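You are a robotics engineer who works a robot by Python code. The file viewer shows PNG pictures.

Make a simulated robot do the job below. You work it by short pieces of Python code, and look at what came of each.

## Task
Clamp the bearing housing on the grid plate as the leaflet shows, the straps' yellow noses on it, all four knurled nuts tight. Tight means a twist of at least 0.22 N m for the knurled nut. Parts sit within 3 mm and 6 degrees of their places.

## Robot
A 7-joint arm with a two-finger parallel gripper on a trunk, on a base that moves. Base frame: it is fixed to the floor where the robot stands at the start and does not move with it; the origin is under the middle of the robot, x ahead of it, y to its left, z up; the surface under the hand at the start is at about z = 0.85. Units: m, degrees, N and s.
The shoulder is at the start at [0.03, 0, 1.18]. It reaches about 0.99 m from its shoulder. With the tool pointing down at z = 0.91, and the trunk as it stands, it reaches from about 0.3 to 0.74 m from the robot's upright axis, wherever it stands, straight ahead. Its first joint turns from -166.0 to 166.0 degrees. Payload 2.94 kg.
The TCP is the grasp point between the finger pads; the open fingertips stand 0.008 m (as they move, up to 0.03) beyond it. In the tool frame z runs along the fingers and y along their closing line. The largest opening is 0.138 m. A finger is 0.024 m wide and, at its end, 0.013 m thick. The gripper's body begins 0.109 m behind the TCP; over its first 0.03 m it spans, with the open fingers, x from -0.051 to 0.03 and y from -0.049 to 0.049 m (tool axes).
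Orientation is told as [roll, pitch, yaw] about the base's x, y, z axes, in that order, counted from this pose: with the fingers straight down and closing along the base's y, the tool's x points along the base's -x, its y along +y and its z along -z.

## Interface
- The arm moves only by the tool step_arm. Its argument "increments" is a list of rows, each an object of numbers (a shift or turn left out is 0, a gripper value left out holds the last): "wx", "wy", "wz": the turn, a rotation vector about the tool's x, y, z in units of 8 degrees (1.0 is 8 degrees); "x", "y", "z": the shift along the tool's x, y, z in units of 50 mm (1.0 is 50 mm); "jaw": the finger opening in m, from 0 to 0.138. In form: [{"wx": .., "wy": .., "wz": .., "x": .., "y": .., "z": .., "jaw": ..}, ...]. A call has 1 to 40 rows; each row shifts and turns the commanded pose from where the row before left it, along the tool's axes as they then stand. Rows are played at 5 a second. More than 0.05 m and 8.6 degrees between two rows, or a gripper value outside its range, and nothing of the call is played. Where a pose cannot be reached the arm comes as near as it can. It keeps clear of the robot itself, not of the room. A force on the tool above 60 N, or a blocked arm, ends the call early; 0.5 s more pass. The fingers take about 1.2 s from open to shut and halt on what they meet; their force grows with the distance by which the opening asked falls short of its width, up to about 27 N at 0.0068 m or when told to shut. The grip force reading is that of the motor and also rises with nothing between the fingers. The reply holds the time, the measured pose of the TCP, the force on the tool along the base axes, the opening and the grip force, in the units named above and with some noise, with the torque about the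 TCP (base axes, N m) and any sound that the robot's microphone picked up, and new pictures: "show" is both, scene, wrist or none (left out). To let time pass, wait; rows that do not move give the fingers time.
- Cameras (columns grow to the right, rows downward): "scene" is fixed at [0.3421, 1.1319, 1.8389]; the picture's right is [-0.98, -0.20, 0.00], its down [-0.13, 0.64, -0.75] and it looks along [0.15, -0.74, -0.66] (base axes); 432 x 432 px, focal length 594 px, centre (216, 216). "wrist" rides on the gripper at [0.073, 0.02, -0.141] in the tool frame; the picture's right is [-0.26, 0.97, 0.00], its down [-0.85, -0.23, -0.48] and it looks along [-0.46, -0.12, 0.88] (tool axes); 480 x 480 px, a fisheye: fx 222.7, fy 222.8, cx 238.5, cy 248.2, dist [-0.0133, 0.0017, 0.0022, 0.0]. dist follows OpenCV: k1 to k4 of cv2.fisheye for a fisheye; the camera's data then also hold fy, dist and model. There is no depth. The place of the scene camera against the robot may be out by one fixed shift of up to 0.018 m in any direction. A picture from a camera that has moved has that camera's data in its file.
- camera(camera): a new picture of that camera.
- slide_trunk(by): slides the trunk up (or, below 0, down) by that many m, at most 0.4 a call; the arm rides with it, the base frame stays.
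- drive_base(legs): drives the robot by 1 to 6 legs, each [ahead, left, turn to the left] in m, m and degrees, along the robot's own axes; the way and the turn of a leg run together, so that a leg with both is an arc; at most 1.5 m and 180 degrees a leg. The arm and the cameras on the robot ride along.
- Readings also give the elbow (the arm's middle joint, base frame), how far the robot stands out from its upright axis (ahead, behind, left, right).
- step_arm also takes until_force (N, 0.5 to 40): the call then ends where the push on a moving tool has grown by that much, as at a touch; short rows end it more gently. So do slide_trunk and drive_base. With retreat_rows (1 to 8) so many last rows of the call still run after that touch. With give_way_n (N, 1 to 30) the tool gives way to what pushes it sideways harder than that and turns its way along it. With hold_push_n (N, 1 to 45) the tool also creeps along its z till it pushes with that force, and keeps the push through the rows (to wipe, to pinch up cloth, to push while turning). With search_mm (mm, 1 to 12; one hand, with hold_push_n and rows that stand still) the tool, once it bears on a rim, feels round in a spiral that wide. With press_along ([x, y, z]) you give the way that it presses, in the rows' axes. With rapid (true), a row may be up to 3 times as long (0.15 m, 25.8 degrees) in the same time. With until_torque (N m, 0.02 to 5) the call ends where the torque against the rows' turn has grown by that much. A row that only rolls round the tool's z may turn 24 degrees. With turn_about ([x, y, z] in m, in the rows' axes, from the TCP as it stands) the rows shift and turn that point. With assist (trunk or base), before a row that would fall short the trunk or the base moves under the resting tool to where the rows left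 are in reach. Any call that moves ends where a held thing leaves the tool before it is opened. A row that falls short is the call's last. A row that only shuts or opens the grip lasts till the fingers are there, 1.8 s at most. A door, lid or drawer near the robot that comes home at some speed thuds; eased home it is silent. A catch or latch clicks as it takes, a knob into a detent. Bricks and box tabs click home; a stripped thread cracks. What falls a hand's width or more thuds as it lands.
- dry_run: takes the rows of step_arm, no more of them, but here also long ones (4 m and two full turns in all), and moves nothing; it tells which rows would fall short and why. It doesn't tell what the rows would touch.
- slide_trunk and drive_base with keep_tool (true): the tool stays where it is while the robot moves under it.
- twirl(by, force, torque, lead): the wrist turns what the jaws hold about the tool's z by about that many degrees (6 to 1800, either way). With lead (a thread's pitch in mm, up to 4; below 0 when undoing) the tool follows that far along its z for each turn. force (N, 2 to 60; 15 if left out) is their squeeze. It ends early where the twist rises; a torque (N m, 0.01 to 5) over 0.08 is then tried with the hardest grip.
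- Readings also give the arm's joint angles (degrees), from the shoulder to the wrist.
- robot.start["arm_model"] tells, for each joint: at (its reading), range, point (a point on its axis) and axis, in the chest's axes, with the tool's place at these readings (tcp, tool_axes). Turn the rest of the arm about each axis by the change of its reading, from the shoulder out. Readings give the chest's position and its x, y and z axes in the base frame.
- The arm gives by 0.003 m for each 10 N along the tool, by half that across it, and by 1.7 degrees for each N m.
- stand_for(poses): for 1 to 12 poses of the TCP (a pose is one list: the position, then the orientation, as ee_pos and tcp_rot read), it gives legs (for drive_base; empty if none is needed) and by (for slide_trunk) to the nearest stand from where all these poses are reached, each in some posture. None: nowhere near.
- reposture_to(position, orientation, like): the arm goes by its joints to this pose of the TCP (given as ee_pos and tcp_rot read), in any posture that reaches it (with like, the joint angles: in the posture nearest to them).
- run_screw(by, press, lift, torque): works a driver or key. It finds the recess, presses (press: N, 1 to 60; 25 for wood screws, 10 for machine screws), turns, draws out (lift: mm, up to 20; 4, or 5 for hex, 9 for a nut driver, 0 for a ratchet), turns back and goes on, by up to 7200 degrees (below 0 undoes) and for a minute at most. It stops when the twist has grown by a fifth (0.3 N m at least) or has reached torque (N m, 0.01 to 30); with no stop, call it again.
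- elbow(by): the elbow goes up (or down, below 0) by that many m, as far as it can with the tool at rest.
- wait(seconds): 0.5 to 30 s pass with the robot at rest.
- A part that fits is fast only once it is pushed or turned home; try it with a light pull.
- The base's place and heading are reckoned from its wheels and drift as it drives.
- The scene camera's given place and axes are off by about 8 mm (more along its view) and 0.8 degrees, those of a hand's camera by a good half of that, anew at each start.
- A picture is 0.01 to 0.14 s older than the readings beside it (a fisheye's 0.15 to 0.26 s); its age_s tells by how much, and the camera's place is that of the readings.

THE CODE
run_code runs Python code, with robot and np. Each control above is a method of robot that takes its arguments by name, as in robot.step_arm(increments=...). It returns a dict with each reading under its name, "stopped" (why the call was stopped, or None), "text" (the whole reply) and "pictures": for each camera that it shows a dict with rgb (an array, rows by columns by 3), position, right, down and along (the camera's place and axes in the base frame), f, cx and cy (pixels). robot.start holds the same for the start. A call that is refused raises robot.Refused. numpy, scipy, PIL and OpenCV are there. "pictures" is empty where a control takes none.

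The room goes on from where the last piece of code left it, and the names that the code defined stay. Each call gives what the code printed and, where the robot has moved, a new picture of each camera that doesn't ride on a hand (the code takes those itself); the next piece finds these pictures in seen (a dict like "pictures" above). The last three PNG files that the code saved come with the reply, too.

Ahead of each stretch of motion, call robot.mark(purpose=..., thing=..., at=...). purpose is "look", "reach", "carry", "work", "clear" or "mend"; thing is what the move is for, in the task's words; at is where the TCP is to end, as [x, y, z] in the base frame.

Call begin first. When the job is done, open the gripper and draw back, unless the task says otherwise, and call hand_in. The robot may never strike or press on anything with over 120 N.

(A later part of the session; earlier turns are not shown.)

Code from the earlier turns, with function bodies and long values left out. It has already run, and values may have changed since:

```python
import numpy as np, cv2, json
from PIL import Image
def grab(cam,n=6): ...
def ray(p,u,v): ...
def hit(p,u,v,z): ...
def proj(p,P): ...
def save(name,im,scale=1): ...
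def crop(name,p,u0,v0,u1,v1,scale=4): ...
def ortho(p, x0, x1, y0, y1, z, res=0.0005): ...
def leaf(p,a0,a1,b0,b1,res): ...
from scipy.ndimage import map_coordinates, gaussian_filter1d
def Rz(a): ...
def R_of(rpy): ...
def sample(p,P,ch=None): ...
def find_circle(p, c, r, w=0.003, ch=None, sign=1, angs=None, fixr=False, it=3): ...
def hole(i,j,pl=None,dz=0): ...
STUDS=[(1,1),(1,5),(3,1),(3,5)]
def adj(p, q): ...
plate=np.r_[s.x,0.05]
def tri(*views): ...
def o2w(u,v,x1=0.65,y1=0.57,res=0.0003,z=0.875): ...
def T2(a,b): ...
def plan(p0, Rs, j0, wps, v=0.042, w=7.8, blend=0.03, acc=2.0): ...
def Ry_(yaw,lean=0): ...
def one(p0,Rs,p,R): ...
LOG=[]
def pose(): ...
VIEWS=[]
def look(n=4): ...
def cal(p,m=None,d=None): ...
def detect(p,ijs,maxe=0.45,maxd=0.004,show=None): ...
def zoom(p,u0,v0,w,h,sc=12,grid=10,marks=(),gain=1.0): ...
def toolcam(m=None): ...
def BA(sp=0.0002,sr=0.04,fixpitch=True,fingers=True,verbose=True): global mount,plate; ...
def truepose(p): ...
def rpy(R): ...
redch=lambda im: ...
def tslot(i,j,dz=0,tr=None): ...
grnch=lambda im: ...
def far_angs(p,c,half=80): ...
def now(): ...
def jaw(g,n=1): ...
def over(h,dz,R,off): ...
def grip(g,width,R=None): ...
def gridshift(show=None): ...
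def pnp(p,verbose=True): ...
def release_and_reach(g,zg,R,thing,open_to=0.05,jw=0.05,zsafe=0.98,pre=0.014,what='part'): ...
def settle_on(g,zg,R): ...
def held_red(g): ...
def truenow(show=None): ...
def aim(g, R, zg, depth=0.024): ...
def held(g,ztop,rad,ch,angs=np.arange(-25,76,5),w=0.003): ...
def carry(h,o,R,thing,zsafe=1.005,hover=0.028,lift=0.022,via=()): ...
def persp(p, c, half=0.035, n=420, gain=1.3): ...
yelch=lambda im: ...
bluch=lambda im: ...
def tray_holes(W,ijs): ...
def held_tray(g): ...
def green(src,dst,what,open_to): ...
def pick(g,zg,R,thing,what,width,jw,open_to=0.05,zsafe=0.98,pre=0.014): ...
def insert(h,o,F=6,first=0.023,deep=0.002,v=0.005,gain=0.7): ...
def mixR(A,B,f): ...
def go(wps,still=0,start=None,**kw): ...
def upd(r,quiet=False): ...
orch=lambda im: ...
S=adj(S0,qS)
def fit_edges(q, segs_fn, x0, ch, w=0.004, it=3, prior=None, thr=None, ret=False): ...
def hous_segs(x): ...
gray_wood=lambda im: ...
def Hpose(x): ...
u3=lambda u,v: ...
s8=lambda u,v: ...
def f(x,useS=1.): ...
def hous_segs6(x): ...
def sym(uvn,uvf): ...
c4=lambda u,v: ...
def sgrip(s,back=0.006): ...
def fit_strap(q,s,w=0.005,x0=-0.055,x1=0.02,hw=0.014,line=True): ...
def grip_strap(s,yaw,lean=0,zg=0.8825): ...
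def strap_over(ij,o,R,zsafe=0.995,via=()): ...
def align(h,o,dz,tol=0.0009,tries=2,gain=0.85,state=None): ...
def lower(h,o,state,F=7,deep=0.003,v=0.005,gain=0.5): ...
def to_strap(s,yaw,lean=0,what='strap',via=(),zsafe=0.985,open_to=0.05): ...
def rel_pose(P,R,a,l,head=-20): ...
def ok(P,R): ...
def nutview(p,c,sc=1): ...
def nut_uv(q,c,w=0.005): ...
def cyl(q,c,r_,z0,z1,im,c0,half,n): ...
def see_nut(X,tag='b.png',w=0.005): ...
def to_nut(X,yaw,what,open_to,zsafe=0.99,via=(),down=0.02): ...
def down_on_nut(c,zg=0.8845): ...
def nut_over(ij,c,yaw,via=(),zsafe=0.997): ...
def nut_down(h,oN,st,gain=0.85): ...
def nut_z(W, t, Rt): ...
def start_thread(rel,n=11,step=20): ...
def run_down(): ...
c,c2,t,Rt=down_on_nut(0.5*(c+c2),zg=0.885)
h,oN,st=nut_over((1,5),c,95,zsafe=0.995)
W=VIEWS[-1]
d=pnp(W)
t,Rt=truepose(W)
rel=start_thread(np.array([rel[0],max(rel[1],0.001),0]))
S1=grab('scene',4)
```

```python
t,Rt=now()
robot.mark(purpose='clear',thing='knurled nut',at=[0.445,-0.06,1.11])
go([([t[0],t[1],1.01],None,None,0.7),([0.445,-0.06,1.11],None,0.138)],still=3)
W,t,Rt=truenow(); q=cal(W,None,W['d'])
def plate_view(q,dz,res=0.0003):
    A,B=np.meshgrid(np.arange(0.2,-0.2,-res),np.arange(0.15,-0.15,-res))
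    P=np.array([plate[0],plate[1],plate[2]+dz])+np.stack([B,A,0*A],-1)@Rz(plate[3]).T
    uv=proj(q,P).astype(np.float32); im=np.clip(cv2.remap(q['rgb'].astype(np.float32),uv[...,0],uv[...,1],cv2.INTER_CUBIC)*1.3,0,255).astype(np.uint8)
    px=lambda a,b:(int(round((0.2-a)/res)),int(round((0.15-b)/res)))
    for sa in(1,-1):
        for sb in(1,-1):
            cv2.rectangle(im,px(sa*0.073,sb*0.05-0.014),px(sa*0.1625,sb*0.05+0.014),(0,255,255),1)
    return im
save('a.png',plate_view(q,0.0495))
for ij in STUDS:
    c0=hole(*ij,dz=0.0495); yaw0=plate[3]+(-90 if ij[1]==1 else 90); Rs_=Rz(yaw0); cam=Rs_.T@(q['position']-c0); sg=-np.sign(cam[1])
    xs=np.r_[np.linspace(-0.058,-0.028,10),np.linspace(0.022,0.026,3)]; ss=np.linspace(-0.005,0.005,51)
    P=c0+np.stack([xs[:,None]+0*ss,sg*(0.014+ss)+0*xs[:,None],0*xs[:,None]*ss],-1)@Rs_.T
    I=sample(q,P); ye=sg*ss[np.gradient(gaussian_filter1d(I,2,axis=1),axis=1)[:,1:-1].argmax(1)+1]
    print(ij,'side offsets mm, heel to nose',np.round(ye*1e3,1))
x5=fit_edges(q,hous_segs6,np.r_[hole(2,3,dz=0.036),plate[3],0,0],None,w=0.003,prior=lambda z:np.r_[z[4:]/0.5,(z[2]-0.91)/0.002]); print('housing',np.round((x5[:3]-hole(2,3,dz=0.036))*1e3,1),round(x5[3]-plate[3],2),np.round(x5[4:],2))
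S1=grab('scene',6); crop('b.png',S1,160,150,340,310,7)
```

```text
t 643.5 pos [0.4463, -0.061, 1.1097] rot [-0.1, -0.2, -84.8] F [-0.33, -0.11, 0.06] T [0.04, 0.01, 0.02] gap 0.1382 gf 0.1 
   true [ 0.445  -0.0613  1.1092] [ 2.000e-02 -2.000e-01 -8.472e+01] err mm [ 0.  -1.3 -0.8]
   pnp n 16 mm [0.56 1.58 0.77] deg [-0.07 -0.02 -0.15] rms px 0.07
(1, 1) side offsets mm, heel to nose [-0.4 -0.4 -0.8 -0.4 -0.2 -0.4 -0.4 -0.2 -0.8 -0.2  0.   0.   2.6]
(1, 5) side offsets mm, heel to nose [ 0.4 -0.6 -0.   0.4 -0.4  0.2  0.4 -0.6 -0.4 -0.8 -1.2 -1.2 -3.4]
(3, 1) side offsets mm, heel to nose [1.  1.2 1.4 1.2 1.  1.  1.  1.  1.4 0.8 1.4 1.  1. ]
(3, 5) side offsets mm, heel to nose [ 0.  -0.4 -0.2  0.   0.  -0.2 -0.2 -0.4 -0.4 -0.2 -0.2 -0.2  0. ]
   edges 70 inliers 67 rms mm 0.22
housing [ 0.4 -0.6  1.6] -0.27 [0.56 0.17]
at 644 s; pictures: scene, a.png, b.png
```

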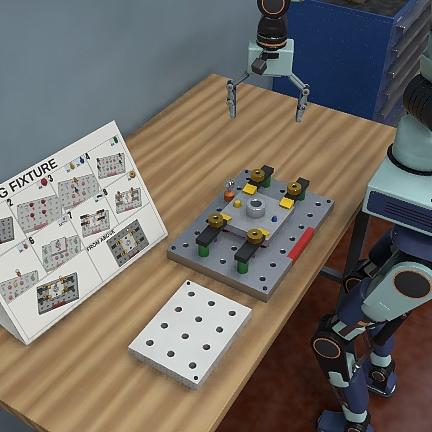

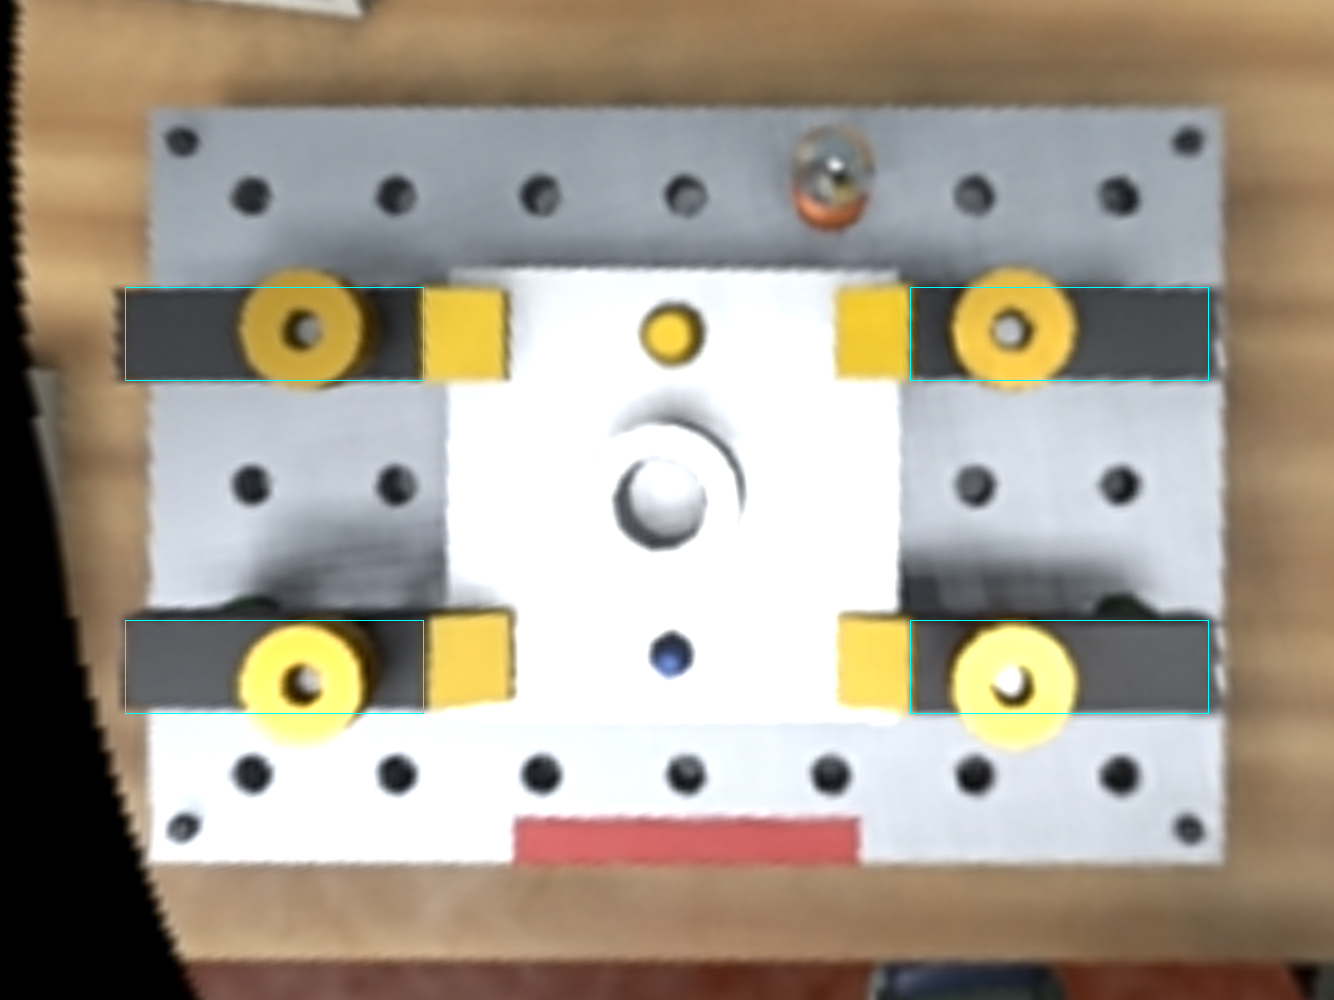

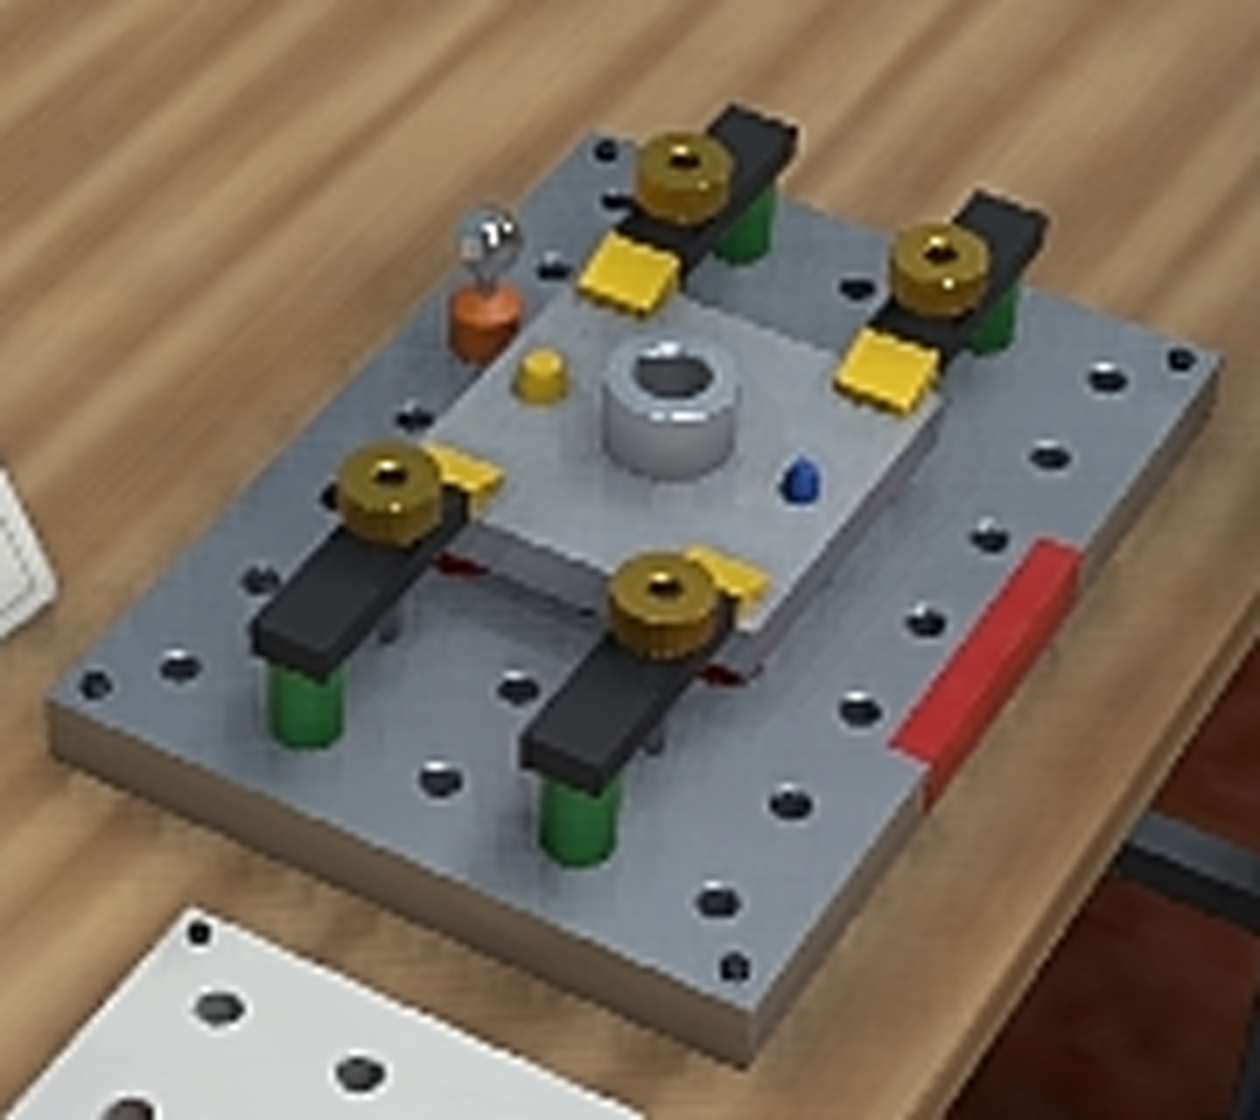

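```python
BR=hit(S,167.2,234.2,0.849); BL=hit(S,26.7,344.2,0.849); e=(BR-BL)/np.linalg.norm(BR-BL)
o_=np.array(S['position']); d=ray(S,113.7,119.7); TR=o_+((BR-o_)@e)/(d@e)*d; up=(TR-BR)/np.linalg.norm(TR-BR)
c1=BL+0.06*e+0.235*up; best=[]
for k,p in enumerate(VIEWS):
    q=cal(p); uv=proj(q,c1); rr=np.hypot(uv[0]-238.5,uv[1]-248.2)
    if rr<238 and uv[1]<320: best.append((round(rr),k))
print(sorted(best))
ims=[leaf(cal(VIEWS[k]),-0.01,0.44,-0.01,0.31,0.0006) for _,k in sorted(best)[:2]]
if not ims: ims=[leaf(cal(VIEWS[k]),-0.01,0.44,-0.01,0.31,0.0006) for k in(-1,1)]
save('a.png',np.hstack(ims))
print([ (L['clock'],l) for L in LOG for l in L['text'].split('\n') if any(w in l.lower() for w in('sound','thud','crack','click','bump','heard'))])
```

```text
[]
[]
at 644 s; pictures: a.png
```

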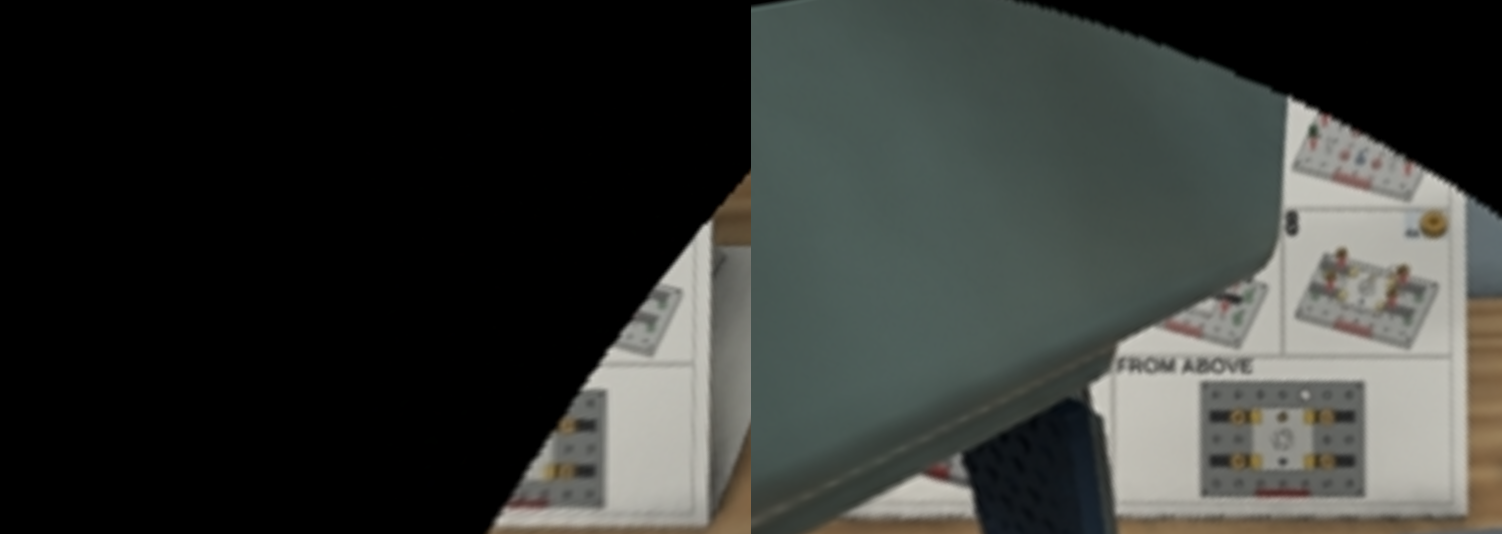

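Request:
hand_in()

```text
Handed in.
```

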